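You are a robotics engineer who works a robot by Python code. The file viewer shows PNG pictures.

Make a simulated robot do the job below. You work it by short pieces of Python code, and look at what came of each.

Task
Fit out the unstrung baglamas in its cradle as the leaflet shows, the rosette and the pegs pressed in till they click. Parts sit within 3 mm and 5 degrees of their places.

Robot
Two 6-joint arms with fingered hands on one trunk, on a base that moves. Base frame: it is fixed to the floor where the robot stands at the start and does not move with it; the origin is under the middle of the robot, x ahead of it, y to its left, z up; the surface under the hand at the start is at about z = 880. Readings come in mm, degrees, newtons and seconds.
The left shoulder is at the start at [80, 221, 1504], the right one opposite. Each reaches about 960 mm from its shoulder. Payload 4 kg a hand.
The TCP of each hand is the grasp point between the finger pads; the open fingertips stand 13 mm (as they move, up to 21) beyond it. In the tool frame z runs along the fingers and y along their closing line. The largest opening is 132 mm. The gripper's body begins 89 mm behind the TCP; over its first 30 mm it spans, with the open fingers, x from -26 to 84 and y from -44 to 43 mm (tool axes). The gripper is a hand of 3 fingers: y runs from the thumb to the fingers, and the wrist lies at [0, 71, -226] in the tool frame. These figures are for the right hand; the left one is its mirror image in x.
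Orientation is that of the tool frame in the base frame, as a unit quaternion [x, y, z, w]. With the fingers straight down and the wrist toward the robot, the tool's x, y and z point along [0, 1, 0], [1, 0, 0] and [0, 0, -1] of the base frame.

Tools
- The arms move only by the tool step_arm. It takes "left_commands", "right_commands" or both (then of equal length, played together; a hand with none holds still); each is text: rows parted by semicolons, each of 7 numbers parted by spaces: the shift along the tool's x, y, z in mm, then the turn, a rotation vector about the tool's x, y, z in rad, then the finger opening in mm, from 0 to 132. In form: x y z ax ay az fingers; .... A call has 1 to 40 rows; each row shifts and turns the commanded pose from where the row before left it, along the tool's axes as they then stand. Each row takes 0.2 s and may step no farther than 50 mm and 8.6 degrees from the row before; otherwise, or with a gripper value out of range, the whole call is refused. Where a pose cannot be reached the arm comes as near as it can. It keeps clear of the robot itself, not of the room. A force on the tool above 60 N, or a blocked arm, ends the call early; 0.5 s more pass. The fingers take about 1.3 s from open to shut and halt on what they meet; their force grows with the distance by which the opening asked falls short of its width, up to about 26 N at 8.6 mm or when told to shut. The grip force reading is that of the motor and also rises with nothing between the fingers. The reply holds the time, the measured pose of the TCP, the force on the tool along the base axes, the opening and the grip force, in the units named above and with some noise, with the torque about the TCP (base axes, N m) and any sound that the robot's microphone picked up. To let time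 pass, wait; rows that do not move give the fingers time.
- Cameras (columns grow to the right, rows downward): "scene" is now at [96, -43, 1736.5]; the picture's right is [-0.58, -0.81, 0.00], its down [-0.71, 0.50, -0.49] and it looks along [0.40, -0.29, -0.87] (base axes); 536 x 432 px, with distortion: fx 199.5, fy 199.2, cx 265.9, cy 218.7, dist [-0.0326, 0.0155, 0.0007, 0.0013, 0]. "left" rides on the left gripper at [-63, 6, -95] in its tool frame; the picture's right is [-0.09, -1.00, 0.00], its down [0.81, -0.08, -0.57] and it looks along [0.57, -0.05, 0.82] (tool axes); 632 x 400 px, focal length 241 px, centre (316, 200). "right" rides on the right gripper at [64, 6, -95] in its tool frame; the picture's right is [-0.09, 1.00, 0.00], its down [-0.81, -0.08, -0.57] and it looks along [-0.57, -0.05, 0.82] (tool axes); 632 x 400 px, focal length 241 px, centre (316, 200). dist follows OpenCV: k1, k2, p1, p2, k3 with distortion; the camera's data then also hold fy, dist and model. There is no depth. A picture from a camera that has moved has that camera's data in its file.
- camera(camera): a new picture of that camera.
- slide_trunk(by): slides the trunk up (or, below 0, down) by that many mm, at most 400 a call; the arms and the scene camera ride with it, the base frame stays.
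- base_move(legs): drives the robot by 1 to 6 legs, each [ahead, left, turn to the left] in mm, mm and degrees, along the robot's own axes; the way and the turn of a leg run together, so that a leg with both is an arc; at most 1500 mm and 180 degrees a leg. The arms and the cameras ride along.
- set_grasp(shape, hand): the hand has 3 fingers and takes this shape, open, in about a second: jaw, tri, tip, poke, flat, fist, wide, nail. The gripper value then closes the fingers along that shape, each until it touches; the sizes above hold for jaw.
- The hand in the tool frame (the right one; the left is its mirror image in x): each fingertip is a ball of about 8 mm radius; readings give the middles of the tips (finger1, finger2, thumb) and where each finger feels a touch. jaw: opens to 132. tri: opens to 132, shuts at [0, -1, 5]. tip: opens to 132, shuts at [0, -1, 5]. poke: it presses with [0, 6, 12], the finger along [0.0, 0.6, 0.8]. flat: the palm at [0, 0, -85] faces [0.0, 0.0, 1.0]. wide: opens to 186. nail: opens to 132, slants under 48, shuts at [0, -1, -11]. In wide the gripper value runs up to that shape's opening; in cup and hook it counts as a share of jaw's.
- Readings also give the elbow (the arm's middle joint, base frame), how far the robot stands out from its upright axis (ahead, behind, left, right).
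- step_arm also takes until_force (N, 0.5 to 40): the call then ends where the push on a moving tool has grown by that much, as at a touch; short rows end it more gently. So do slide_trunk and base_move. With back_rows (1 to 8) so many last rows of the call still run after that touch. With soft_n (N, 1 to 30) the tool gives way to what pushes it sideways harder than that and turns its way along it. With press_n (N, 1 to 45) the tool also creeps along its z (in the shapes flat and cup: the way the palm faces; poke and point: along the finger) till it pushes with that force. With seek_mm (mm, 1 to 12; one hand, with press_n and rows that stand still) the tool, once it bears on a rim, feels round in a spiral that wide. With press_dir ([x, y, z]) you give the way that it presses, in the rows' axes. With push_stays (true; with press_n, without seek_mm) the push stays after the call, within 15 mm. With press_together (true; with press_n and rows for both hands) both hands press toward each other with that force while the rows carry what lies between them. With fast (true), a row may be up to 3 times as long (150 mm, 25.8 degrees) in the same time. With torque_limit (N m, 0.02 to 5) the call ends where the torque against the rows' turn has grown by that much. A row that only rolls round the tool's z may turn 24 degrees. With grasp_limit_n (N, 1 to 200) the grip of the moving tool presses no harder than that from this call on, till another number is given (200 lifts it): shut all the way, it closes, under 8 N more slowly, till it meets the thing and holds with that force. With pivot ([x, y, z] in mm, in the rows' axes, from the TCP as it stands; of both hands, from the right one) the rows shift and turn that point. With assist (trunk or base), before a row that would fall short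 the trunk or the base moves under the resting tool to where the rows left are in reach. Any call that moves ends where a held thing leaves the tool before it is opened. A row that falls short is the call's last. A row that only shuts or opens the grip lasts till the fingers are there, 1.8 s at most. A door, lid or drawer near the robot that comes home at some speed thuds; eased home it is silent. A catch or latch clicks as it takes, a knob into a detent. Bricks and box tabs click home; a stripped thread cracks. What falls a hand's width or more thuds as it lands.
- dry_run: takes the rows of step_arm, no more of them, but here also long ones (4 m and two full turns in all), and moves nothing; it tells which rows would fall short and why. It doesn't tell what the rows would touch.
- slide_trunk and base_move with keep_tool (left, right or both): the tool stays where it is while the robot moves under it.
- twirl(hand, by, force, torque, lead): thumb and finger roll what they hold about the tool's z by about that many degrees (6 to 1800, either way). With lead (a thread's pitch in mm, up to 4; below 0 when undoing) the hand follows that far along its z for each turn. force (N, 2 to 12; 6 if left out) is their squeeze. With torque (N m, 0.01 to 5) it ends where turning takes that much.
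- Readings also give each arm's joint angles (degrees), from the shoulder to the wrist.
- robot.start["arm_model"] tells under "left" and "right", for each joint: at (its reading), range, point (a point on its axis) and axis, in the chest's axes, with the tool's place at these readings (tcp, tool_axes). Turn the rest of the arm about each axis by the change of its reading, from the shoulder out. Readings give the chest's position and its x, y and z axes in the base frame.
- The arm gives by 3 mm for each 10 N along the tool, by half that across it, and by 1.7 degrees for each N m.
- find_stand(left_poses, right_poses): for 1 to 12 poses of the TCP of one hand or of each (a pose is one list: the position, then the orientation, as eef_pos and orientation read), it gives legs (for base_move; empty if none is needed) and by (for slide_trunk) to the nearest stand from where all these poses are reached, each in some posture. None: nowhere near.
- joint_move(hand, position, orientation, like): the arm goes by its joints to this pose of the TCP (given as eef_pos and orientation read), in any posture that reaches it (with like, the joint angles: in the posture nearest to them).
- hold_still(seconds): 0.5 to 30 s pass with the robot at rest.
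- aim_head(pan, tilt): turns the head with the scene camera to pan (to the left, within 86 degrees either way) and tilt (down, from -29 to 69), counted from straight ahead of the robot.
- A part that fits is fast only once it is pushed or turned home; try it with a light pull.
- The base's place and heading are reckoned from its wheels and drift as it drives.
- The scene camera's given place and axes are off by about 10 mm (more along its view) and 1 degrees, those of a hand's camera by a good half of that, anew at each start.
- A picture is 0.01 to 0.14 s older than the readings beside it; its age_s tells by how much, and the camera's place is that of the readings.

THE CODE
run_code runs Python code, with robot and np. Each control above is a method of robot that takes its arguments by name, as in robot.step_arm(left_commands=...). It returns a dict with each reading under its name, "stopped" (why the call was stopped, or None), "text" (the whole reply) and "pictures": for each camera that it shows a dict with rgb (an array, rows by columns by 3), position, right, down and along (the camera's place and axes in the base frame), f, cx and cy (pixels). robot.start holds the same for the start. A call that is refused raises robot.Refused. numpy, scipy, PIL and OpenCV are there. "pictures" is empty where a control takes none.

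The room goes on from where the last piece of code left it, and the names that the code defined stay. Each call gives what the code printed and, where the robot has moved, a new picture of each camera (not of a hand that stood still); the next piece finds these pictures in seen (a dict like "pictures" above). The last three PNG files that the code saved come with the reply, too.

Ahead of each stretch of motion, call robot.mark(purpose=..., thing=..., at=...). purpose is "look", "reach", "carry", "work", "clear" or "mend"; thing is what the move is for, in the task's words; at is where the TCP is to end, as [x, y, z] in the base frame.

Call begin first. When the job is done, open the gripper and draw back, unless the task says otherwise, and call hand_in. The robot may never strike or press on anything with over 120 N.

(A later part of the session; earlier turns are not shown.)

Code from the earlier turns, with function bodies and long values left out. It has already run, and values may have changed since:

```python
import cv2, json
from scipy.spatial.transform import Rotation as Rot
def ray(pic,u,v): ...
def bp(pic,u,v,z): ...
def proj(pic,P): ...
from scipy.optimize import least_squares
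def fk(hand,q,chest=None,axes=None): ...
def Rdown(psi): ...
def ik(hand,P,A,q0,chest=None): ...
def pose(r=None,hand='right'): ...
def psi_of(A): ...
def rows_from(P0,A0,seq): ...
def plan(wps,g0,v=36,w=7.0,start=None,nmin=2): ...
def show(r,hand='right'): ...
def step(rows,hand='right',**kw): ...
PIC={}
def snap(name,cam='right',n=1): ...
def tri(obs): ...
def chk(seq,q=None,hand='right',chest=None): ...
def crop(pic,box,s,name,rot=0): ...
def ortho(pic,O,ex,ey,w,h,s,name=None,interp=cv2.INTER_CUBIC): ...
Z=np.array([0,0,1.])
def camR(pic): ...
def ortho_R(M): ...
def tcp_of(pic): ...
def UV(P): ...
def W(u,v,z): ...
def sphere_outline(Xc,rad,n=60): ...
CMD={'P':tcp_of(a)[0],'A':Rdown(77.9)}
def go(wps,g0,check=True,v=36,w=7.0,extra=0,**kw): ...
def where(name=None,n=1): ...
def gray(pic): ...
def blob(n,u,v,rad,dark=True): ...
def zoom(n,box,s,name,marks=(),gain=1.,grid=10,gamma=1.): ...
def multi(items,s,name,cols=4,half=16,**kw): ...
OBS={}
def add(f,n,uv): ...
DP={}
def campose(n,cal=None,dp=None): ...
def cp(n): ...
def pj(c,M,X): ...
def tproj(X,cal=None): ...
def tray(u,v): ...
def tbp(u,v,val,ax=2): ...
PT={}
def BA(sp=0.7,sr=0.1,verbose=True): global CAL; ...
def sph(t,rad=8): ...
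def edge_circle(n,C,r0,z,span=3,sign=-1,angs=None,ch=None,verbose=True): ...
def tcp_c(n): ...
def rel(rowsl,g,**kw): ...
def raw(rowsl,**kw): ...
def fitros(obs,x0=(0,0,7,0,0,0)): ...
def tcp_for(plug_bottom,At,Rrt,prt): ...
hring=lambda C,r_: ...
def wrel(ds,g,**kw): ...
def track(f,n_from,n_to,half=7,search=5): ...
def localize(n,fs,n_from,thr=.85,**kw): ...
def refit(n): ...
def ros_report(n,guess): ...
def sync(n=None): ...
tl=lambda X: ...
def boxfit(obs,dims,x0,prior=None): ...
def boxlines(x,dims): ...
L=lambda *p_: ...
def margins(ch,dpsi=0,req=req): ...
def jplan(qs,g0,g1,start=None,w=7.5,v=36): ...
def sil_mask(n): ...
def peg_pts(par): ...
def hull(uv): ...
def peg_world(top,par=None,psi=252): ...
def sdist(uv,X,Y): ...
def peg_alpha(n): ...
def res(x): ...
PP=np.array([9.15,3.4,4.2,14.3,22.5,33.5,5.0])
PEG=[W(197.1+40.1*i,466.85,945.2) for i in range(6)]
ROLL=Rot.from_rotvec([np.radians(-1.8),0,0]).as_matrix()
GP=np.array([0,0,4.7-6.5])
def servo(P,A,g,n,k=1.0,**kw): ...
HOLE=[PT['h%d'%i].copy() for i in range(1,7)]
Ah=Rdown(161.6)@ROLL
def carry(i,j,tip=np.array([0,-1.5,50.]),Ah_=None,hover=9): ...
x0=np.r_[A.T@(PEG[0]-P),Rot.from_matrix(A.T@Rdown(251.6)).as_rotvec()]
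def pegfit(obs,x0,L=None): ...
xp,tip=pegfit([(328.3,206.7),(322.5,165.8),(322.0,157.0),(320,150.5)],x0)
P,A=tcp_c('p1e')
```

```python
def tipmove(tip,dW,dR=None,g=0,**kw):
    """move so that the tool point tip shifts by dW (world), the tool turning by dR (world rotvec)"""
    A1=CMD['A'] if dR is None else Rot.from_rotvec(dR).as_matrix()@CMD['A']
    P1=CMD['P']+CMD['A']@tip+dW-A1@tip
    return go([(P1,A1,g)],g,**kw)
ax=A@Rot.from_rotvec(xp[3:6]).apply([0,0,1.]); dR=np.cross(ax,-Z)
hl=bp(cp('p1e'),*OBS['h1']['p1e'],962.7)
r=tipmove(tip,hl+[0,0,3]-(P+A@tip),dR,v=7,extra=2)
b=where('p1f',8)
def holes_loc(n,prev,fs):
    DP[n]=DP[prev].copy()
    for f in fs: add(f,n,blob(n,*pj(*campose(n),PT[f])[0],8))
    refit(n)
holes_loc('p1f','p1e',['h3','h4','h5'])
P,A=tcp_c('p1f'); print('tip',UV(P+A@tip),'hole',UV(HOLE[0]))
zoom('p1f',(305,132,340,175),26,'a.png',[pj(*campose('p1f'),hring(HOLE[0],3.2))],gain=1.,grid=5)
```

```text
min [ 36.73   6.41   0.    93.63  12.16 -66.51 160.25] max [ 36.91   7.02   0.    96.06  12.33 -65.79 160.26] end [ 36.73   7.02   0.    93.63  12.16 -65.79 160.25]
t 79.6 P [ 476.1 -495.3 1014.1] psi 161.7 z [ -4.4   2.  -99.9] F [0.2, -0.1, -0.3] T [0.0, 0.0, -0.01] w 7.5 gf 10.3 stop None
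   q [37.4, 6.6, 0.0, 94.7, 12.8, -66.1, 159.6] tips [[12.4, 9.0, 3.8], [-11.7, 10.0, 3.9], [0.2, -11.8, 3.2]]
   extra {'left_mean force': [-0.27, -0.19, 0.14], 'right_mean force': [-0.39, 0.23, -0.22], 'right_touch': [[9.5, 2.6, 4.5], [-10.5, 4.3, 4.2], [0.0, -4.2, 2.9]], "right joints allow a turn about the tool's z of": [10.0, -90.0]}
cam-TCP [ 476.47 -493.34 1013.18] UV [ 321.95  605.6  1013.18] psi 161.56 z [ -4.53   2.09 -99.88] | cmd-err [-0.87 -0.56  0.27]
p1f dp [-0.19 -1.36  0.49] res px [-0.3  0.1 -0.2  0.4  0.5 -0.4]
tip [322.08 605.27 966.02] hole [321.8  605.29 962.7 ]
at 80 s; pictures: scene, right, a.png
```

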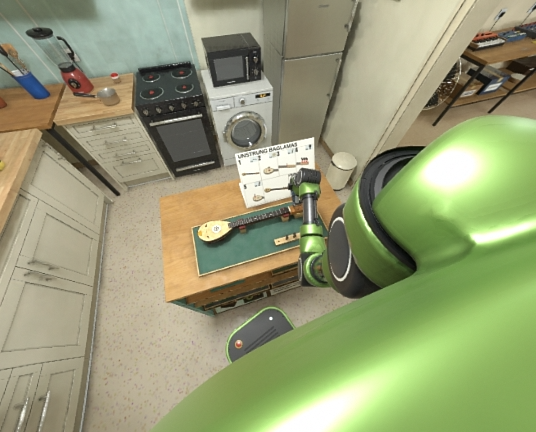

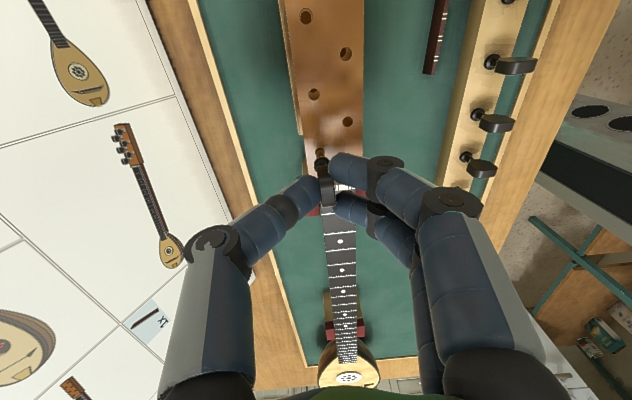

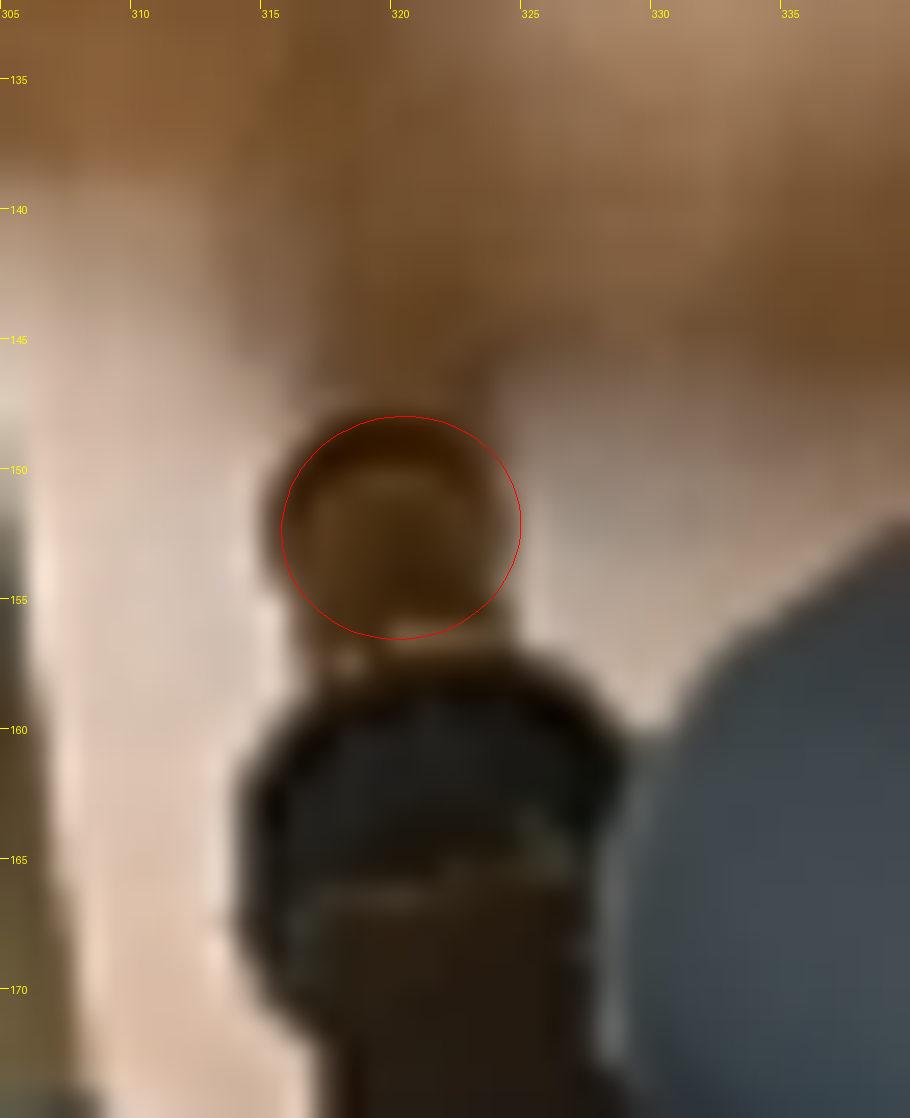

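```python
robot.mark(purpose='work',thing='peg',at=list(CMD['P']-[0,0,18]))
r=wrel([(0,0.2,-2),(0,0,-2),(0,0,-2.5),(0,0,-3),(0,0,-3),(0,0,-3),(0,0,-2.5),(0,0,-2),(0,0,-1.5),(0,0,-1.5)],0,until_force=5)
b=where('p1g',6); holes_loc('p1g','p1f',['h3','h4','h5'])
P,A=tcp_c('p1g'); print('tip',UV(P+A@tip))
zoom('p1g',(290,132,360,212),14,'a.png',gain=1.3,grid=5)
```

```text
t 81.8 P [ 477.9 -494.8 1000.4] psi 161.5 z [ -4.8   2.2 -99.9] F [0.3, -0.9, 0.4] T [-0.01, -0.03, 0.04] w 7.7 gf 9.7 stop stopped in row 9 (right hand): the force on the tool changed by as much as was asked; the commanded pose now lies on the row's line, as far along as the tool got
   q [37.4, 6.5, 0.0, 92.3, 13.0, -63.8, 159.1] tips [[12.4, 9.0, 3.8], [-12.0, 8.8, 4.3], [0.2, -11.8, 3.2]]
   extra {'right_touch': [[10.4, 3.1, 3.8], [-10.3, 4.1, 3.9], [-0.1, -3.7, 2.7]], "right joints allow a turn about the tool's z of": [10.0, -100.0], 'stopped in row 9 (right hand)': "the force on the tool changed by as much as was asked; the commanded pose now lies on the row's line, as far along as the tool got"}
cam-TCP [ 475.98 -493.03  998.44] UV [321.81 605.04 998.44] psi 161.58 z [ -4.51   2.2  -99.87] | cmd-err [-1.55 -0.2  -0.  ]
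p1g dp [-0.35 -0.21  0.58] res px [-0.3  0.2 -0.4  0.5  0.6 -0.6]
tip [321.74 605.87 951.38]
at 82 s; pictures: scene, right, a.png
```

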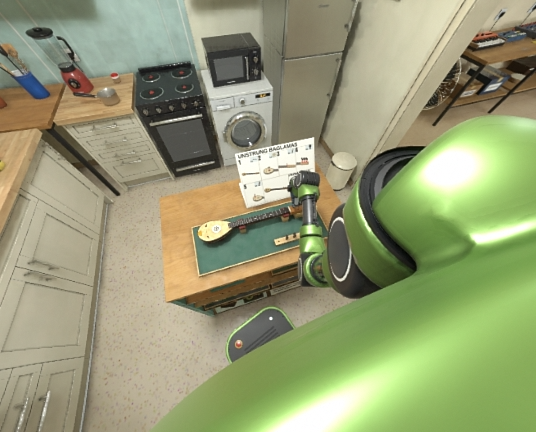

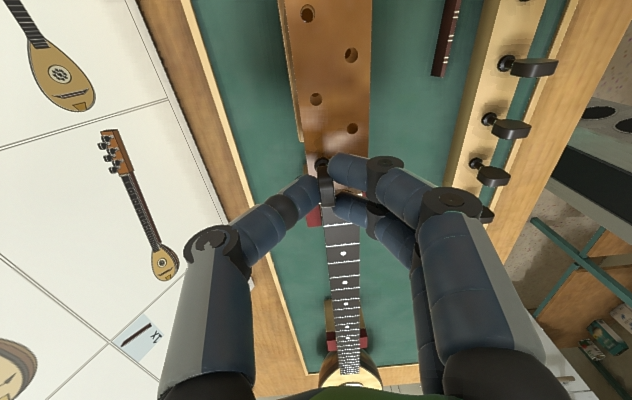

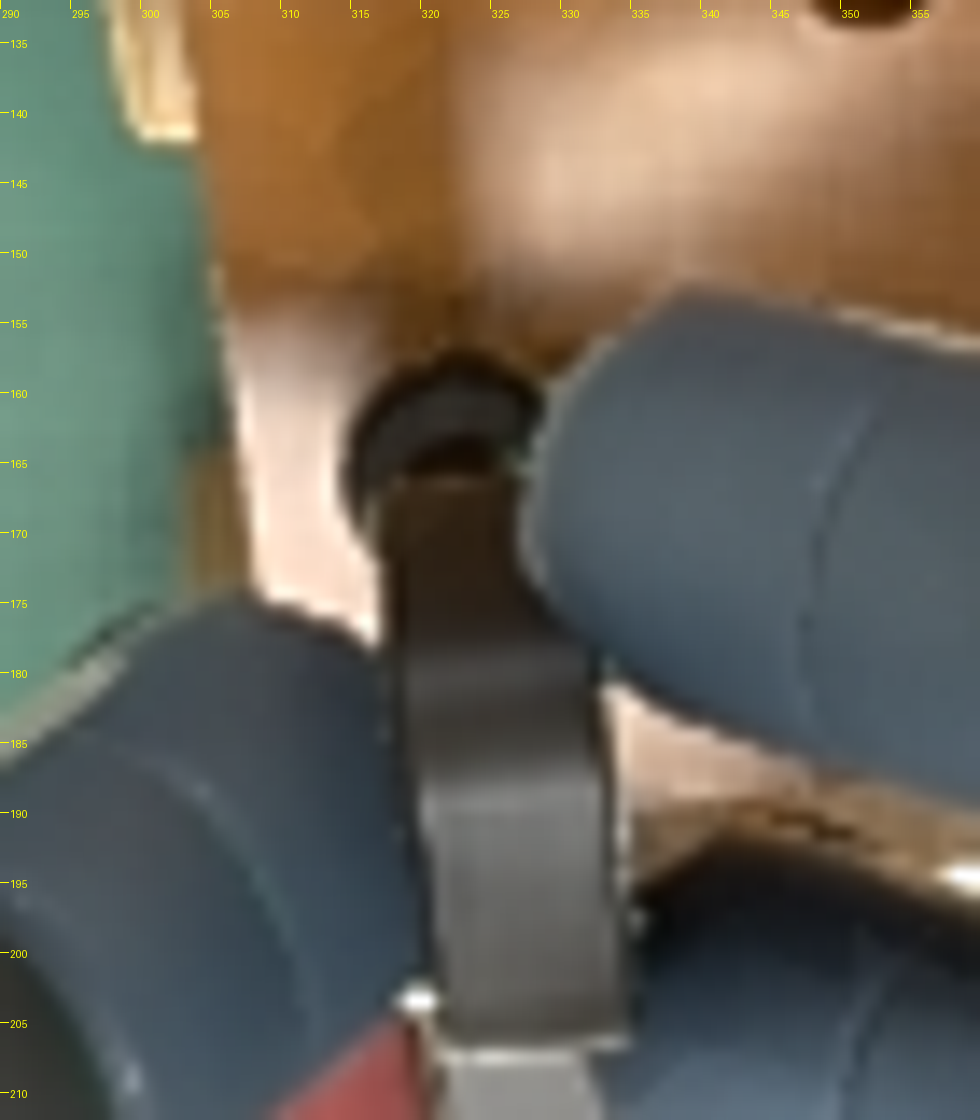

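```python
def press(n_,rows=5,g=0):
    d=CMD['A'].T@(-Z)
    r=step('; '.join([f'0 0 0 0 0 0 {g}']*rows),press_n=n_,press_dir=[float(x) for x in d]); return r
r=press(10)
b=where('p1h',6); holes_loc('p1h','p1g',['h3','h4','h5'])
P,A=tcp_c('p1h'); print('tip',UV(P+A@tip))
zoom('p1h',(290,132,360,212),14,'a.png',gain=1.3,grid=5)
```

```text
t 83.0 P [ 477.5 -495.3  998. ] psi 161.5 z [ -4.1   2.  -99.9] F [-0.1, 1.5, 8.5] T [0.02, 0.02, 0.03] w 7.8 gf 10.0 stop None
   q [37.4, 6.6, 0.0, 91.7, 13.1, -63.0, 158.9] tips [[12.4, 9.0, 3.8], [-12.0, 8.8, 4.3], [0.2, -11.8, 3.2]]
   extra {'left_mean force': [0.15, 0.3, 0.02], 'right_mean force': [-0.07, 0.05, 6.08], 'right_touch': [[9.3, 3.4, 3.6], [-9.7, 3.7, 3.5], [-0.2, -3.6, 2.6]], "right joints allow a turn about the tool's z of": [10.0, -100.0]}
cam-TCP [ 476.95 -493.88  996.55] UV [322.32 606.23 996.55] psi 161.53 z [ -4.27   1.95 -99.89] | cmd-err [-0.58 -1.05 -1.9 ]
p1h dp [-0.69 -0.88  0.38] res px [-0.2  0.1 -0.5  0.5  0.7 -0.6]
tip [321.97 606.52 949.28]
at 83 s; pictures: scene, a.png
```

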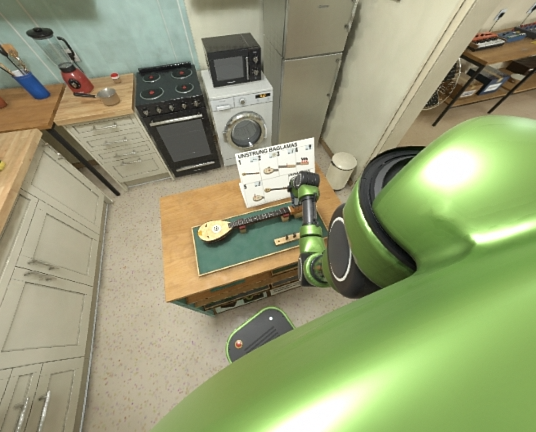

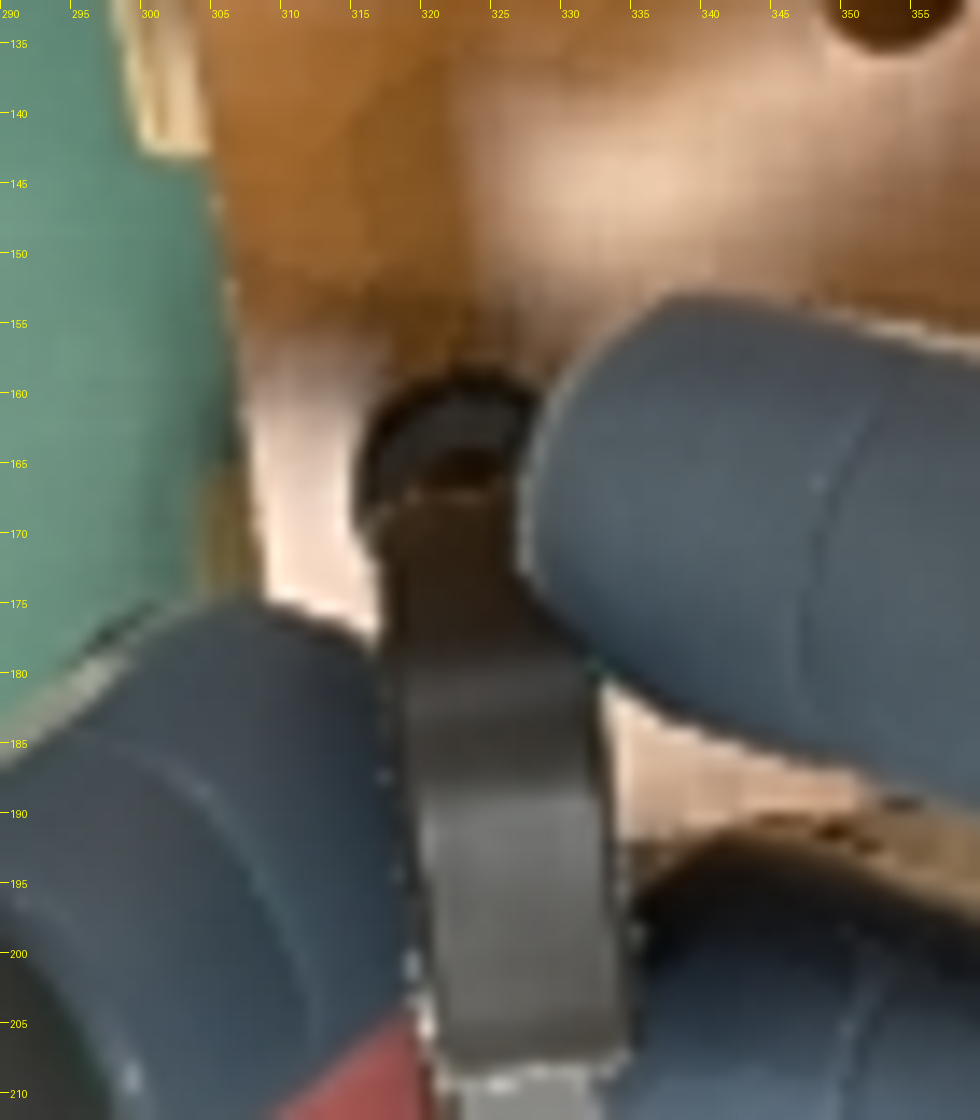

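```python
d=CMD['A'].T@(-Z)
r=step('; '.join(['0 0 0 0 0 0 0']*7),press_n=16,press_dir=[float(x) for x in d],grasp_limit_n=22)
b=where('p1i',6); holes_loc('p1i','p1h',['h3','h4','h5'])
P,A=tcp_c('p1i'); print('tip',UV(P+A@tip))
zoom('p1i',(290,132,360,222),13,'a.png',gain=1.3,grid=5)
```

```text
t 84.7 P [ 477.4 -495.4  992.2] psi 161.6 z [ -3.8   1.9 -99.9] F [-0.6, 1.3, 16.7] T [0.01, 0.02, -0.02] w 8.5 gf 21.3 stop None
   q [37.4, 6.7, 0.0, 90.4, 13.3, -61.9, 158.6] tips [[11.9, 7.7, 3.7], [-11.5, 9.6, 3.5], [-0.2, -10.6, 2.1]]
   extra {'left_mean force': [0.16, 0.03, 0.01], 'right_mean force': [-0.71, 0.47, 11.09], 'right_touch': [[9.8, 4.0, 3.1], [-9.4, 4.1, 2.8], [-0.3, -4.2, 3.1]], "right joints allow a turn about the tool's z of": [10.0, -100.0], 'heard': 'snap'}
cam-TCP [ 478.01 -494.43  991.06] UV [322.52 607.41 991.06] psi 161.59 z [ -4.03   1.55 -99.91] | cmd-err [ 0.48 -1.6  -7.38]
p1i dp [-1.07 -1.54  0.33] res px [-0.3  0.1 -0.6  0.6  0.9 -0.6]
tip [321.94 607.2  943.76]
at 85 s; pictures: scene, right, a.png
```

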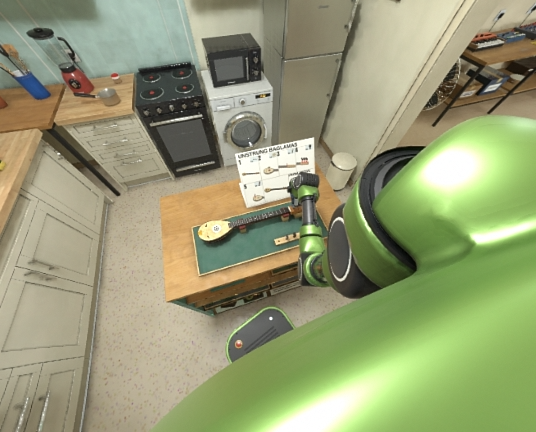

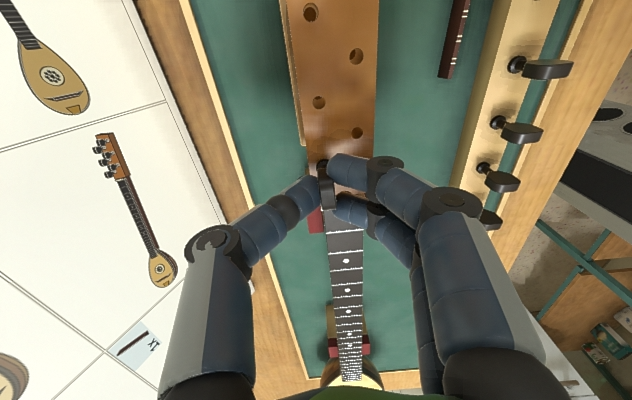

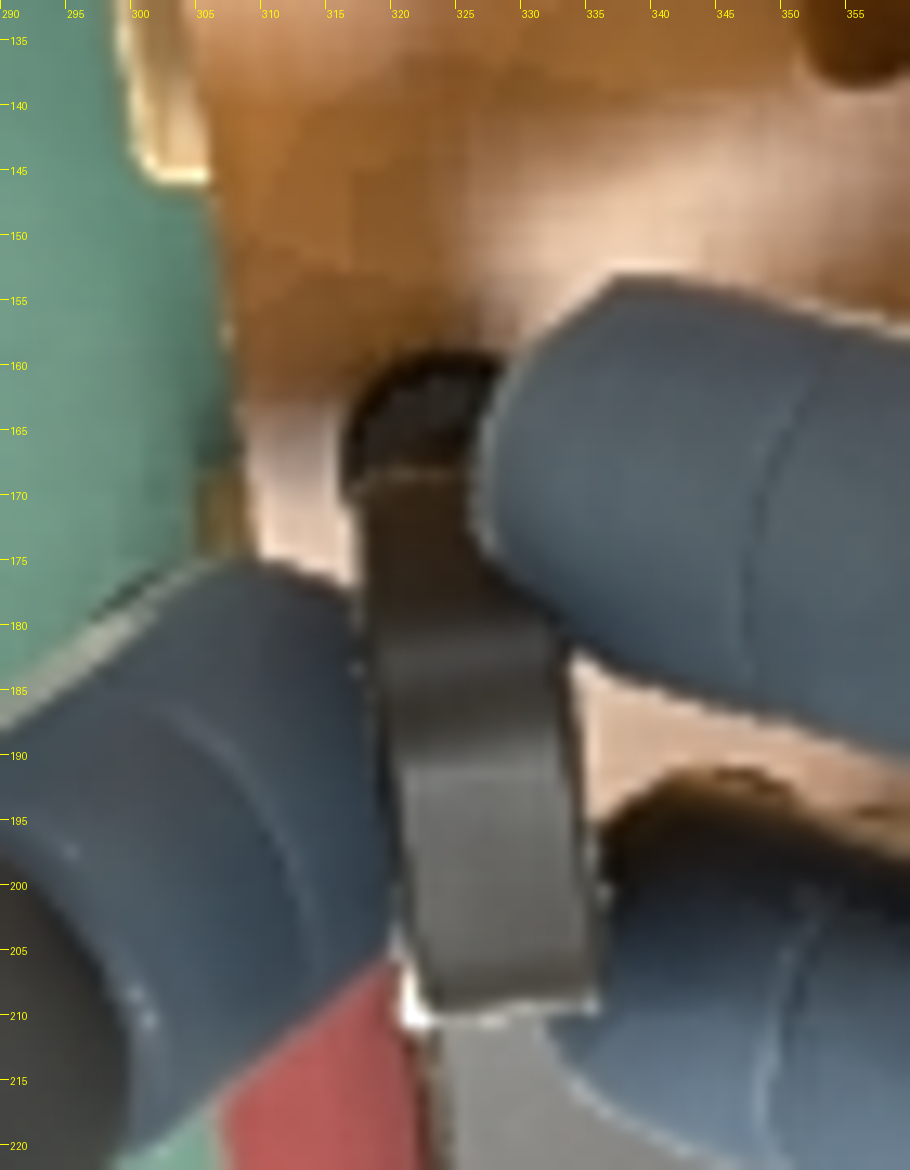

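```python
r=step('; '.join(['0 0 0 0 0 0 0']*5),press_n=3,press_dir=[float(x) for x in -d])
b=where('p1j',4); holes_loc('p1j','p1i',['h3','h4','h5']); print(UV(tcp_c('p1j')[0]))
```

```text
t 86.1 P [ 476.6 -494.8 1000.2] psi 161.5 z [ -4.4   2.  -99.9] F [1.0, 1.2, 0.2] T [-0.02, 0.01, 0.02] w 7.8 gf 21.9 stop None
   q [37.3, 6.5, 0.0, 92.6, 13.0, -63.9, 159.2] tips [[11.7, 9.0, 3.6], [-12.3, 8.8, 3.8], [-0.1, -10.1, 2.6]]
   extra {'left_mean force': [-0.15, -0.08, -0.24], 'right_mean force': [0.09, 1.09, 2.6], 'right_touch': [[11.0, 4.2, 3.9], [-9.0, 4.0, 2.7], [-0.5, -3.7, 2.4]], "right joints allow a turn about the tool's z of": [10.0, -100.0]}
cam-TCP [ 477.49 -492.57  999.76] UV [320.91 606.33 999.76] psi 161.59 z [ -4.49   2.04 -99.88] | cmd-err [-0.05  0.26  1.31]
p1j dp [ 0.63 -0.79 -4.84] res px [ 0.1 -1.1 -1.3  0.2  1.2  0.5]
[321.55 605.54 994.92]
at 86 s; pictures: scene, right
```

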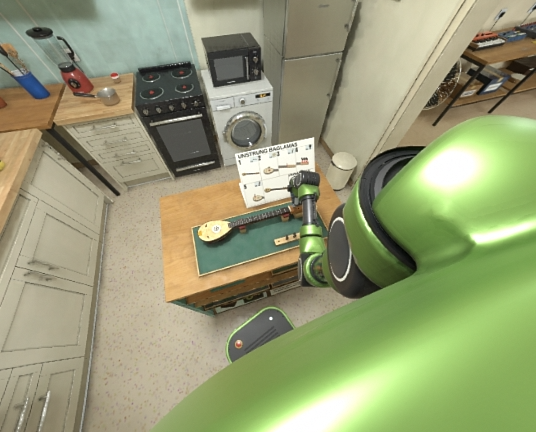

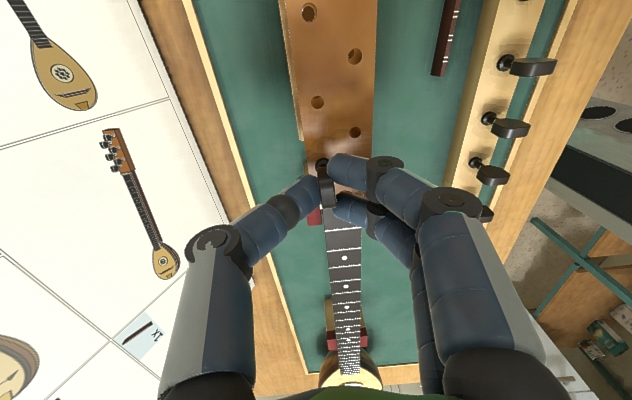

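```python
sync()
r=wrel([(0,0,-1.5),(0,0,-1.5),(0,0,-1.5),(0,0,-1),(0,0,-1),(0,0,-1),(0,0,-1),(0,0,-1),(0,0,-1)],0,until_force=2.5)
b=where('p1k',4); holes_loc('p1k','p1i',['h3','h4','h5']); print(UV(tcp_c('p1k')[0]))
```

```text
t 88.2 P [ 477.7 -494.8  993. ] psi 161.5 z [ -4.4   2.  -99.9] F [-1.2, 0.9, 2.1] T [-0.01, 0.02, -0.04] w 7.8 gf 21.9 stop stopped in row 8 (right hand): the force on the tool changed by as much as was asked; the commanded pose now lies on the row's line, as far along as the tool got
   q [37.3, 6.5, 0.0, 91.2, 13.1, -62.6, 158.9] tips [[11.7, 9.0, 3.6], [-12.3, 8.8, 3.8], [-0.1, -10.1, 2.6]]
   extra {'right_touch': [[11.4, 4.8, 3.6], [-9.1, 3.7, 3.0], [-0.4, -3.9, 3.8]], "right joints allow a turn about the tool's z of": [10.0, -100.0], 'stopped in row 8 (right hand)': "the force on the tool changed by as much as was asked; the commanded pose now lies on the row's line, as far along as the tool got"}
cam-TCP [ 477.53 -493.92  993.08] UV [322.18 606.79 993.08] psi 161.57 z [ -4.56   2.11 -99.87] | cmd-err [ 0.05 -1.35  0.  ]
p1k dp [-0.79 -1.17  0.11] res px [-0.2  0.2 -0.7  0.5  0.9 -0.6]
[321.38 605.62 993.19]
at 88 s; pictures: scene, right
```

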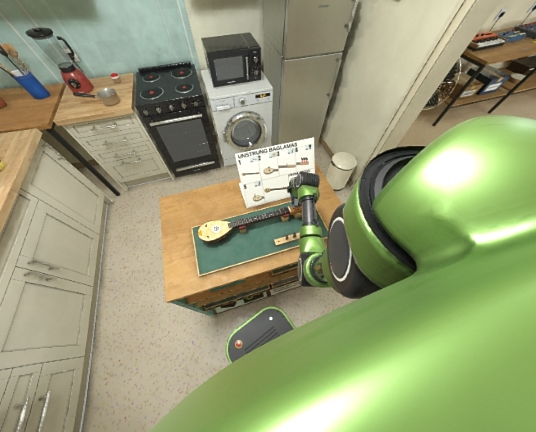

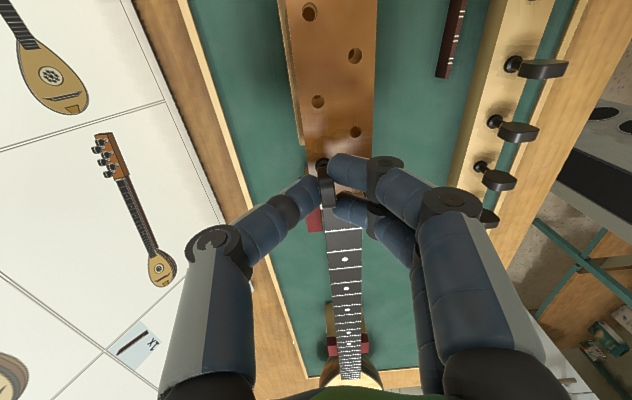

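```python
def to_peg(i,g0=0,psi=251.8,first_open=True):
    P=CMD['P'].copy(); pu=UV(P); Ag_=Rdown(psi)@ROLL; tg=PEG[i]-Ag_@GP; tu=UV(tg)
    robot.mark(purpose='reach',thing='peg',at=list(tg))
    z1=max(1022,P[2]+3)
    wps=[(W(pu[0],pu[1]-2,z1),CMD['A'],17),(W(pu[0]+.35*(tu[0]-pu[0]),pu[1]-55,z1+3),Rdown(190)@ROLL,17),(W(tu[0],tu[1]+8,985),Rdown(min(psi,236))@ROLL,17),(W(tu[0],tu[1],964),Rdown(psi-2)@ROLL,17),(tg,Ag_,17)]
    if P[2]>1015: wps=wps[1:]
    return go(wps,17,v=26,w=7.8,extra=2)
def collar_loc(n):
    """place a rack picture by the rack's edges and the collars"""
    pass
robot.mark(purpose='clear',thing='peg',at=list(CMD['P']+[0,0,28]))
r=step('0 0 0 0 0 0 12; 0 0 0 0 0 0 17')
CMD['P']=CMD['P']+W(0,0,0)
r=to_peg(1)
b=where('p2a',6)
zoom('p2a',(240,120,400,240),8,'a.png',[hull(pj(*campose('p2a'),x)) for x in peg_world(PEG[1])]+[pj(*campose('p2a'),PT[f]) for f in('rackFL','rackNL')],gain=1.6,grid=5)
```

```text
t 89.9 P [ 476.6 -494.8  992.9] psi 161.5 z [ -4.4   2.  -99.9] F [0.1, 0.4, 0.2] T [-0.02, -0.01, -0.01] w 16.8 gf 0.1 stop None
   q [37.4, 6.4, 0.0, 91.3, 13.2, -62.6, 158.8] tips [[12.5, 16.0, 5.1], [-11.4, 15.4, 6.0], [-0.7, -17.2, 3.9]]
   extra {'left_mean force': [-0.01, -0.04, 0.07], 'right_mean force': [-0.43, 0.05, 0.65], "right joints allow a turn about the tool's z of": [10.0, -100.0]}
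min [  36.87   -7.27    0.     92.51   12.3  -103.68   74.55] max [ 39.53   6.94   0.   106.83  38.54 -64.31 160.34] end [  37.9    -5.47    0.     95.89   36.59 -102.38   74.55]
t 93.6 P [ 368.1 -371.2  946.5] psi -108.2 z [  -1.2   -2.6 -100. ] F [1.3, -0.1, 0.0] T [0.01, -0.01, 0.02] w 16.3 gf 0.1 stop None
   q [38.7, -6.1, 0.0, 97.0, 36.8, -103.3, 74.2] tips [[12.5, 16.0, 5.1], [-11.4, 15.4, 6.0], [-0.7, -17.2, 3.9]]
   extra {'left_mean force': [-0.37, 0.16, -0.06], 'right_mean force': [-0.01, -0.41, -0.38], "right joints allow a turn about the tool's z of": [90.0, -20.0]}
cam-TCP [ 368.24 -370.71  944.45] UV [238.77 464.77 944.45] psi -108.13 z [ -0.89  -2.39 -99.97] | cmd-err [-2.44 -0.8   1.04]
at 94 s; pictures: scene, right, a.png
```

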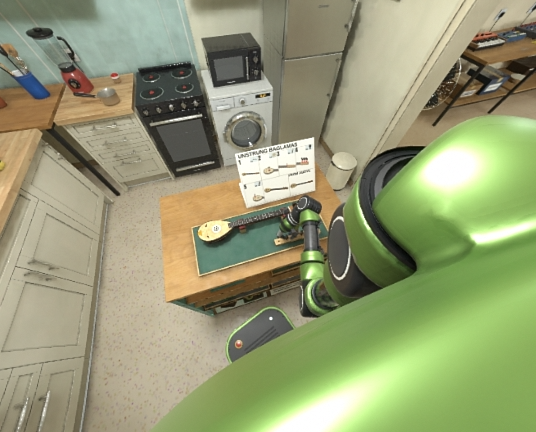

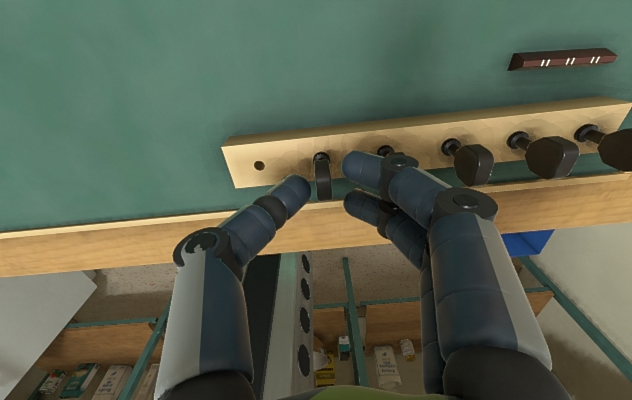

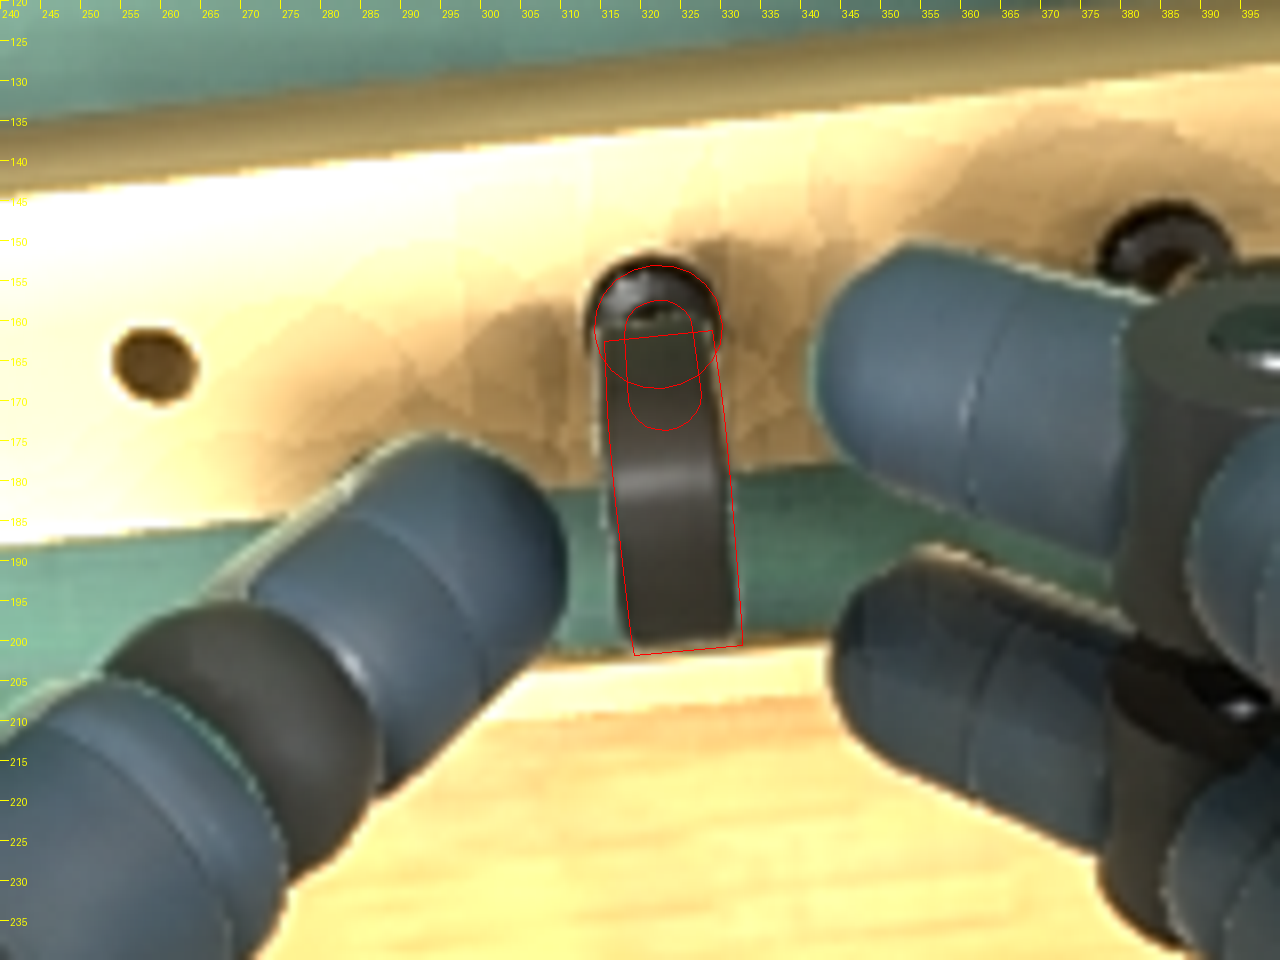

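```python
def match(n0,n1,box,search=10,s=4):
    up=lambda n,bx:cv2.resize(gray(PIC[n]).astype(np.float32)[bx[1]:bx[3],bx[0]:bx[2]],None,fx=s,fy=s,interpolation=cv2.INTER_CUBIC)
    T=up(n0,box); I=up(n1,(box[0]-search,box[1]-search,box[2]+search,box[3]+search))
    m=cv2.matchTemplate(I,T,cv2.TM_CCOEFF_NORMED); _,mx,_,loc=cv2.minMaxLoc(m); return np.array(loc)/s-search,mx
REF=np.array([1.97,0.53,-2.09])
def peg_offset(n,i):
    d,sc=match('p1c',n,(314,150,340,207))
    P,A=tcp_of(PIC[n]); zt=(A.T@(PEG[i]-P))[2]
    mid=np.array([3,0,14.]); uv=tproj(REF+mid)[0]+d
    X=tbp(*uv,zt+14)-mid; print('peg top in tool',X,'score %.2f'%sc,'by pose',A.T@(PEG[i]-P)); return X
def grip_peg(n,i,dg=np.zeros(3)):
    X=peg_offset(n,i); e=X-GP-dg; e[1]*=.7
    r=raw([tuple(e*.65)+(0,0,0,14),tuple(e*.35)+(0,0,0,11),(0,0,0,0,0,0,8),(0,0,0,0,0,0,0),(0,0,0,0,0,0,0)],grasp_limit_n=10); return r
r=grip_peg('p2a',1)
b=where('p2b',6)
zoom('p2b',(290,140,360,220),12,'a.png',gain=1.6,grid=5)
```

```text
peg top in tool [ 2.13 -1.92 -0.8 ] score 0.96 by pose [ 2.07 -1.56 -0.8 ]
t 95.2 P [ 372.1 -371.3  944.5] psi -108.2 z [  -1.2   -2.6 -100. ] F [-0.1, 0.2, 0.3] T [0.01, 0.02, 0.01] w 10.9 gf 10.1 stop None
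   q [38.3, -5.6, 0.0, 96.4, 36.9, -102.9, 74.5] tips [[11.7, 11.1, 4.2], [-11.7, 10.8, 4.4], [-0.1, -8.9, 1.6]]
   extra {'left_mean force': [0.07, -0.01, -0.16], 'right_mean force': [-0.2, -0.14, 0.06], 'right_touch': [[8.4, 6.4, 4.5], [-10.8, 5.8, 3.3], [0.0, -2.9, 2.6]], "right joints allow a turn about the tool's z of": [90.0, -20.0]}
cam-TCP [ 371.43 -369.95  943.51] UV [237.06 467.57 943.51] psi -108.32 z [ -1.1   -2.64 -99.96] | cmd-err [-1.68 -0.62  1.15]
at 95 s; pictures: scene, right, a.png
```

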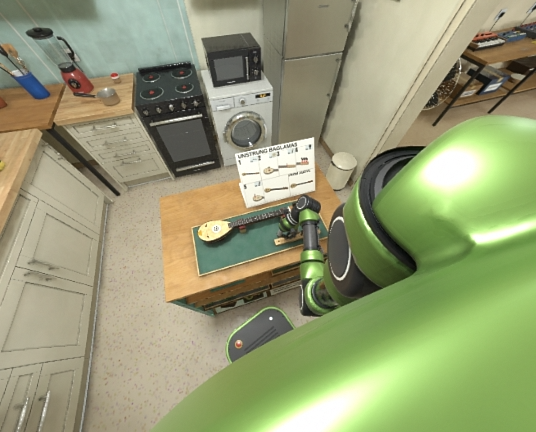

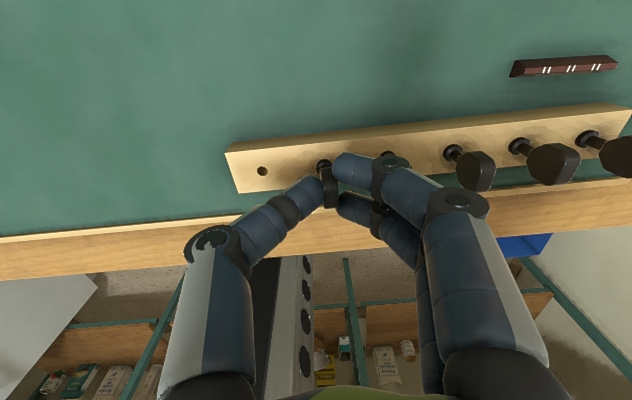

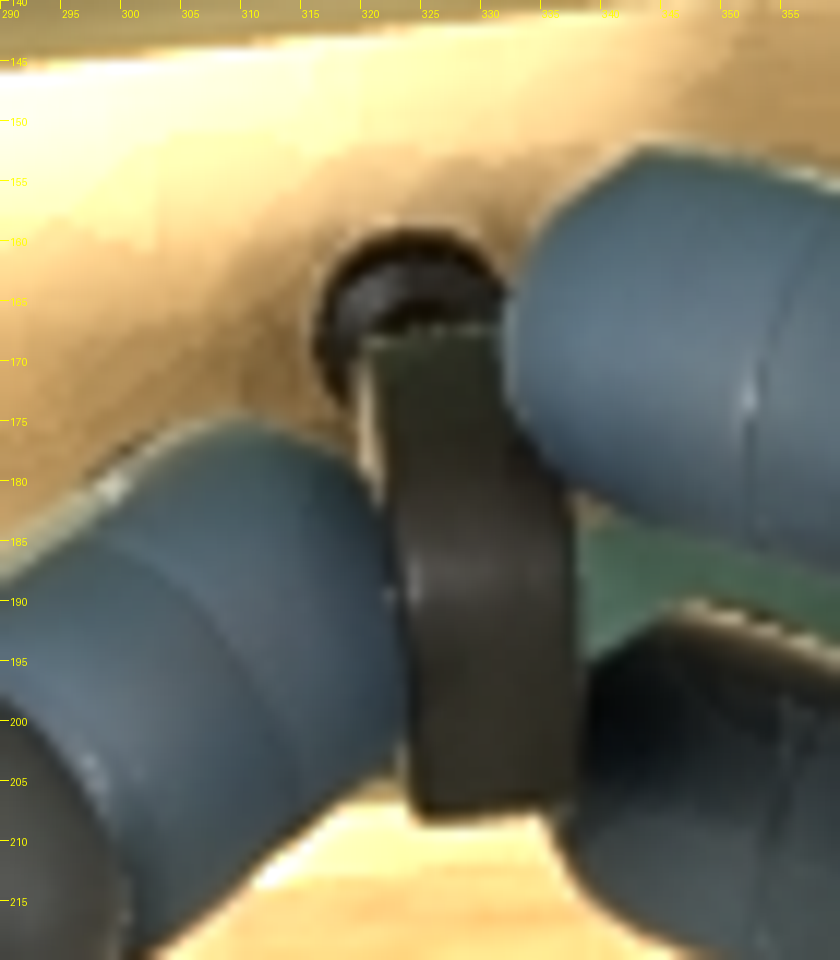

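```python
Ah=Rdown(161.6)@Rot.from_rotvec([np.radians(-3.2),0,0]).as_matrix()
r=carry(1,2,tip=np.array([-0.3,-2,47.5]),hover=9)
b=where('p2c',8)
DP['p2c']=np.r_[W(-.6,-1.2,0),0,0,0]
zoom('p2c',(300,130,350,215),14,'a.png',[pj(*campose('p2c'),hring(HOLE[2],3.2))],gain=1.3,grid=5)
```

```text
min [  37.58   -6.42    0.     91.59   14.73 -103.78   75.66] max [ 42.25   9.51   0.   107.65  38.73 -67.25 155.39] end [ 41.44   9.51   0.    91.59  14.73 -67.25 155.39]
t 98.7 P [ 464.8 -532.6 1018.8] psi 161.9 z [ -5.5   2.2 -99.8] F [-0.1, -0.6, 0.8] T [0.0, 0.01, -0.01] w 10.4 gf 10.1 stop None
   q [42.1, 9.3, 0.0, 92.1, 15.2, -67.9, 154.7] tips [[11.7, 11.1, 4.2], [-11.7, 10.8, 4.4], [-0.1, -8.9, 1.6]]
   extra {'left_mean force': [0.1, 0.06, 0.21], 'right_mean force': [0.34, -0.09, -0.21], 'right_touch': [[9.6, 6.0, 5.4], [-11.1, 5.6, 2.7], [-0.1, -2.2, 3.3]], "right joints allow a turn about the tool's z of": [10.0, -90.0]}
cam-TCP [ 464.32 -532.94 1018.62] UV [ 363.37  606.28 1018.62] psi 161.73 z [ -5.76   1.9  -99.82] | cmd-err [-0.96 -3.35 -0.62]
at 99 s; pictures: scene, right, a.png
```

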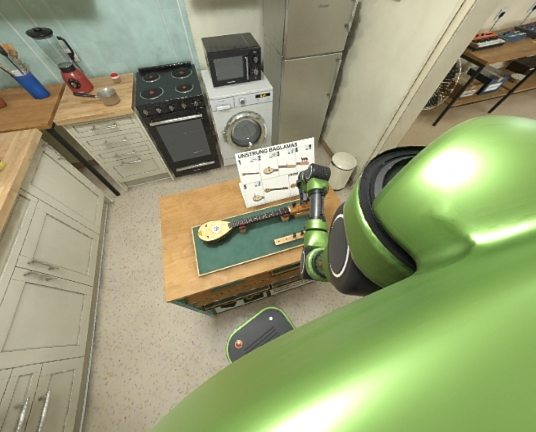

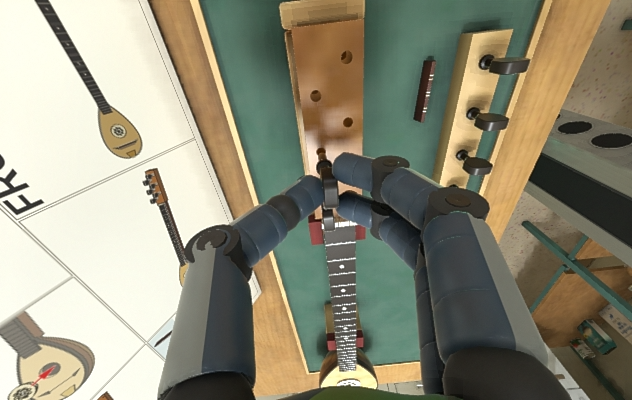

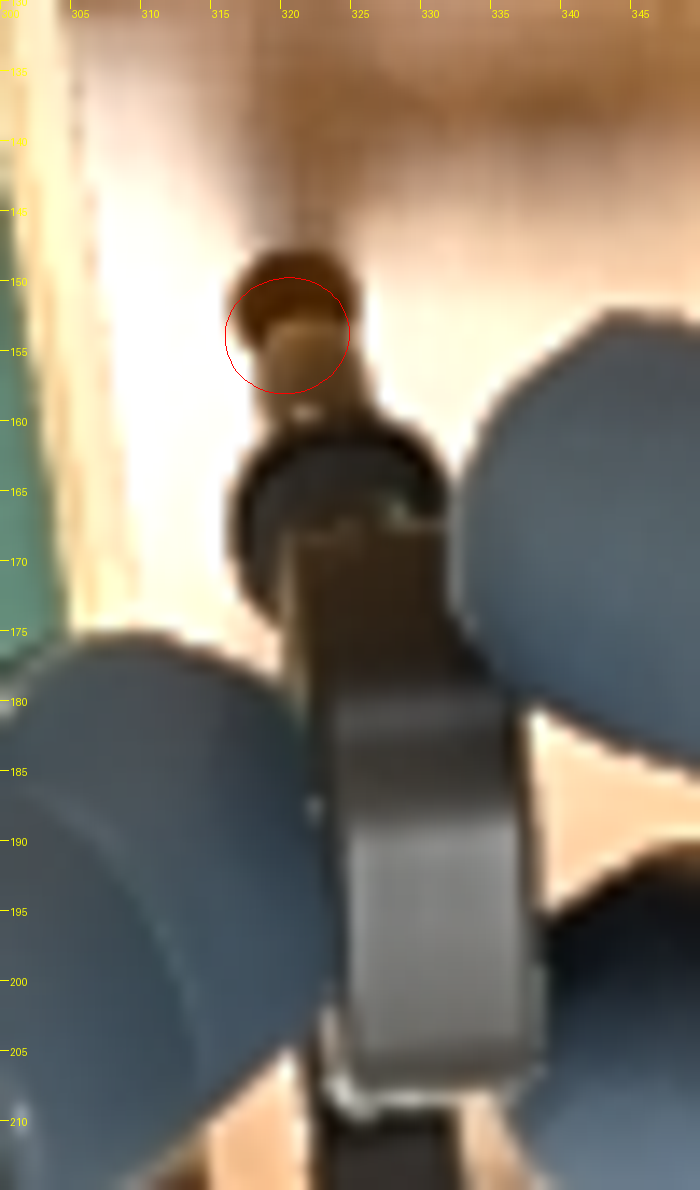

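```python
def align(n,j,obs,hole_near,fs,x0=None):
    global xp,tip
    holes_loc(n,n,fs)
    xp,tip=pegfit(obs,np.array([0,0,-2.2,0.045,0,0]) if x0 is None else x0,L=50.2)
    P,A=tcp_c(n); c=cp(n)
    hl=bp(c,*hole_near,962.7); dirc=c['position']-hl; dirc[2]=0; hl=hl-3.2*A[:,0]*[1,1,0]
    ax=A@Rot.from_rotvec(xp[3:6]).apply([0,0,1.]); T=P+A@tip
    print('tip',UV(T),'axis',UV(ax*100),'hole seen',UV(hl),'hole map',UV(HOLE[j]))
    return T,ax,(hl*.6+HOLE[j]*.4)
T,ax,hl=align('p2c',2,[(331.3,208.0),(326.3,167.6),(324.3,159.6),(322.0,152.6)],(321,147.6),['h4','h5','h6'])
```

```text
p2c dp [-2.14 -0.59 -0.28] res px [ 0.  -0.3  0.2  0.2 -0.1  0.3]
top [-0.73  0.99 -2.89] rot [ 3.73 -0.56 -0.04] L 50.3 tip [-1.22 -2.28 47.26] res [-0.1 -0.6  0.2  0.6 -0.4 -0.5  0.3  0.3]
tip [359.98 605.1  971.02] axis [ -1.04   0.44 -99.99] hole seen [359.76 605.33 962.7 ] hole map [359.59 605.51 962.7 ]
at 99 s; pictures: none, as the robot has not moved
```

```python
def insert(n,j,T,ax,hl,fs):
    dR=np.cross(ax,-Z)
    r=tipmove(tip,hl+[0,0,2.5]-T,dR,v=5,extra=1)
    n2=n+'2'; where(n2,6); holes_loc(n2,n,fs); P,A=tcp_c(n2); e=UV(hl-(P+A@tip)); print('err',e)
    if np.hypot(*e[:2])>1.3: print('too far'); return False
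    robot.mark(purpose='work',thing='peg',at=list(CMD['P']-[0,0,20]))
    k=.8; h=-e[2]
    r=wrel([(e[0]*k,e[1]*k,-1),(0,0,-1.5),(0,0,-2),(0,0,-3),(0,0,-3),(0,0,-max(.5,min(3,h+.5)))],0,until_force=5)
    n3=n+'3'; where(n3,4); holes_loc(n3,n2,fs); P,A=tcp_c(n3); t_=UV(P+A@tip); print('tip',t_)
    if t_[2]>957.5: print('not in'); return False
    d=CMD['A'].T@(-Z)
    r=step('; '.join(['0 0 0 0 0 0 0']*8),press_n=16,press_dir=[float(x) for x in d],grasp_limit_n=22)
    n4=n+'4'; where(n4,4); holes_loc(n4,n3,fs); P,A=tcp_c(n4); print('tcp',UV(P),'heard',r.get('heard'))
    return r.get('heard')
ok=insert('p2c',2,T,ax,hl,['h4','h5','h6'])
```

```text
min [ 40.98   9.36   0.    90.85  13.97 -66.79 155.45] max [ 41.21   9.38   0.    91.29  14.35 -66.3  155.5 ] end [ 40.98   9.36   0.    90.85  13.97 -66.3  155.5 ]
t 99.5 P [ 464.4 -530.4 1015.8] psi 161.9 z [ -6.1   1.  -99.8] F [-0.3, -0.4, 0.2] T [0.01, -0.01, 0.03] w 10.4 gf 10.0 stop None
   q [41.7, 9.1, 0.0, 91.7, 14.5, -67.1, 154.8] tips [[11.7, 11.1, 4.2], [-11.7, 10.8, 4.4], [-0.1, -8.9, 1.6]]
   extra {'right_touch': [[9.4, 6.0, 4.7], [-10.8, 4.6, 3.4], [-0.4, -1.3, 3.2]], "right joints allow a turn about the tool's z of": [10.0, -90.0]}
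cam-TCP [ 465.56 -530.68 1014.36] UV [ 360.84  606.77 1014.36] psi 161.80 z [ -6.12   1.08 -99.81] | cmd-err [-0.44 -1.67  0.94]
p2c2 dp [-0.77 -1.75 -0.58] res px [-0.1 -0.5  0.3  0.2 -0.1  0.2]
err [ 0.43  1.03 -3.76]
t 101.1 P [ 465.4 -531.4 1002.5] psi 161.9 z [ -6.3   0.9 -99.8] F [-0.4, -0.1, 3.0] T [0.0, 0.03, -0.01] w 10.4 gf 9.9 stop None
   q [41.5, 9.2, 0.0, 89.4, 14.7, -65.0, 154.3] tips [[11.7, 11.1, 4.2], [-11.7, 10.8, 4.4], [-0.1, -8.9, 1.6]]
   extra {'right_touch': [[8.8, 6.1, 3.6], [-10.6, 4.8, 3.1], [0.0, -2.1, 3.1]], "right joints allow a turn about the tool's z of": [10.0, -100.0]}
cam-TCP [ 465.85 -530.94 1001.12] UV [ 361.    607.12 1001.12] psi 161.72 z [ -6.41   0.94 -99.79] | cmd-err [-0.83 -1.36  1.19]
p2c3 dp [-1.15 -0.71  0.24] res px [ 0.1  0.1  0.4  0.1 -0.4 -0.1]
tip [359.14 605.67 954.03]
t 102.9 P [ 466.6 -532.3  993.2] psi 161.9 z [ -6.2   0.7 -99.8] F [-0.9, -1.8, 12.8] T [0.04, 0.08, -0.01] w 11.1 gf 21.9 stop None
   q [41.5, 9.3, 0.0, 87.5, 14.9, -63.0, 153.7] tips [[12.4, 10.3, 3.5], [-12.3, 10.4, 4.5], [0.8, -6.5, 1.0]]
   extra {'left_mean force': [0.1, -0.1, 0.17], 'right_mean force': [-0.64, -0.64, 8.25], 'right_touch': [[6.7, 7.9, 2.9], [-11.0, 4.9, 3.2], [-1.2, -1.4, 0.6]], "right joints allow a turn about the tool's z of": [10.0, -100.0], 'heard': 'snap'}
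cam-TCP [ 466.68 -531.15  991.04] UV [360.94 607.98 991.04] psi 161.79 z [ -5.9    0.8  -99.82] | cmd-err [-0.01 -1.56 -8.89]
p2c4 dp [-0.97 -1.26  0.77] res px [ 0.2  0.4  0.3 -0.1 -0.3 -0.1]
tcp [359.97 606.71 991.81] heard snap
at 103 s; pictures: scene, right
```

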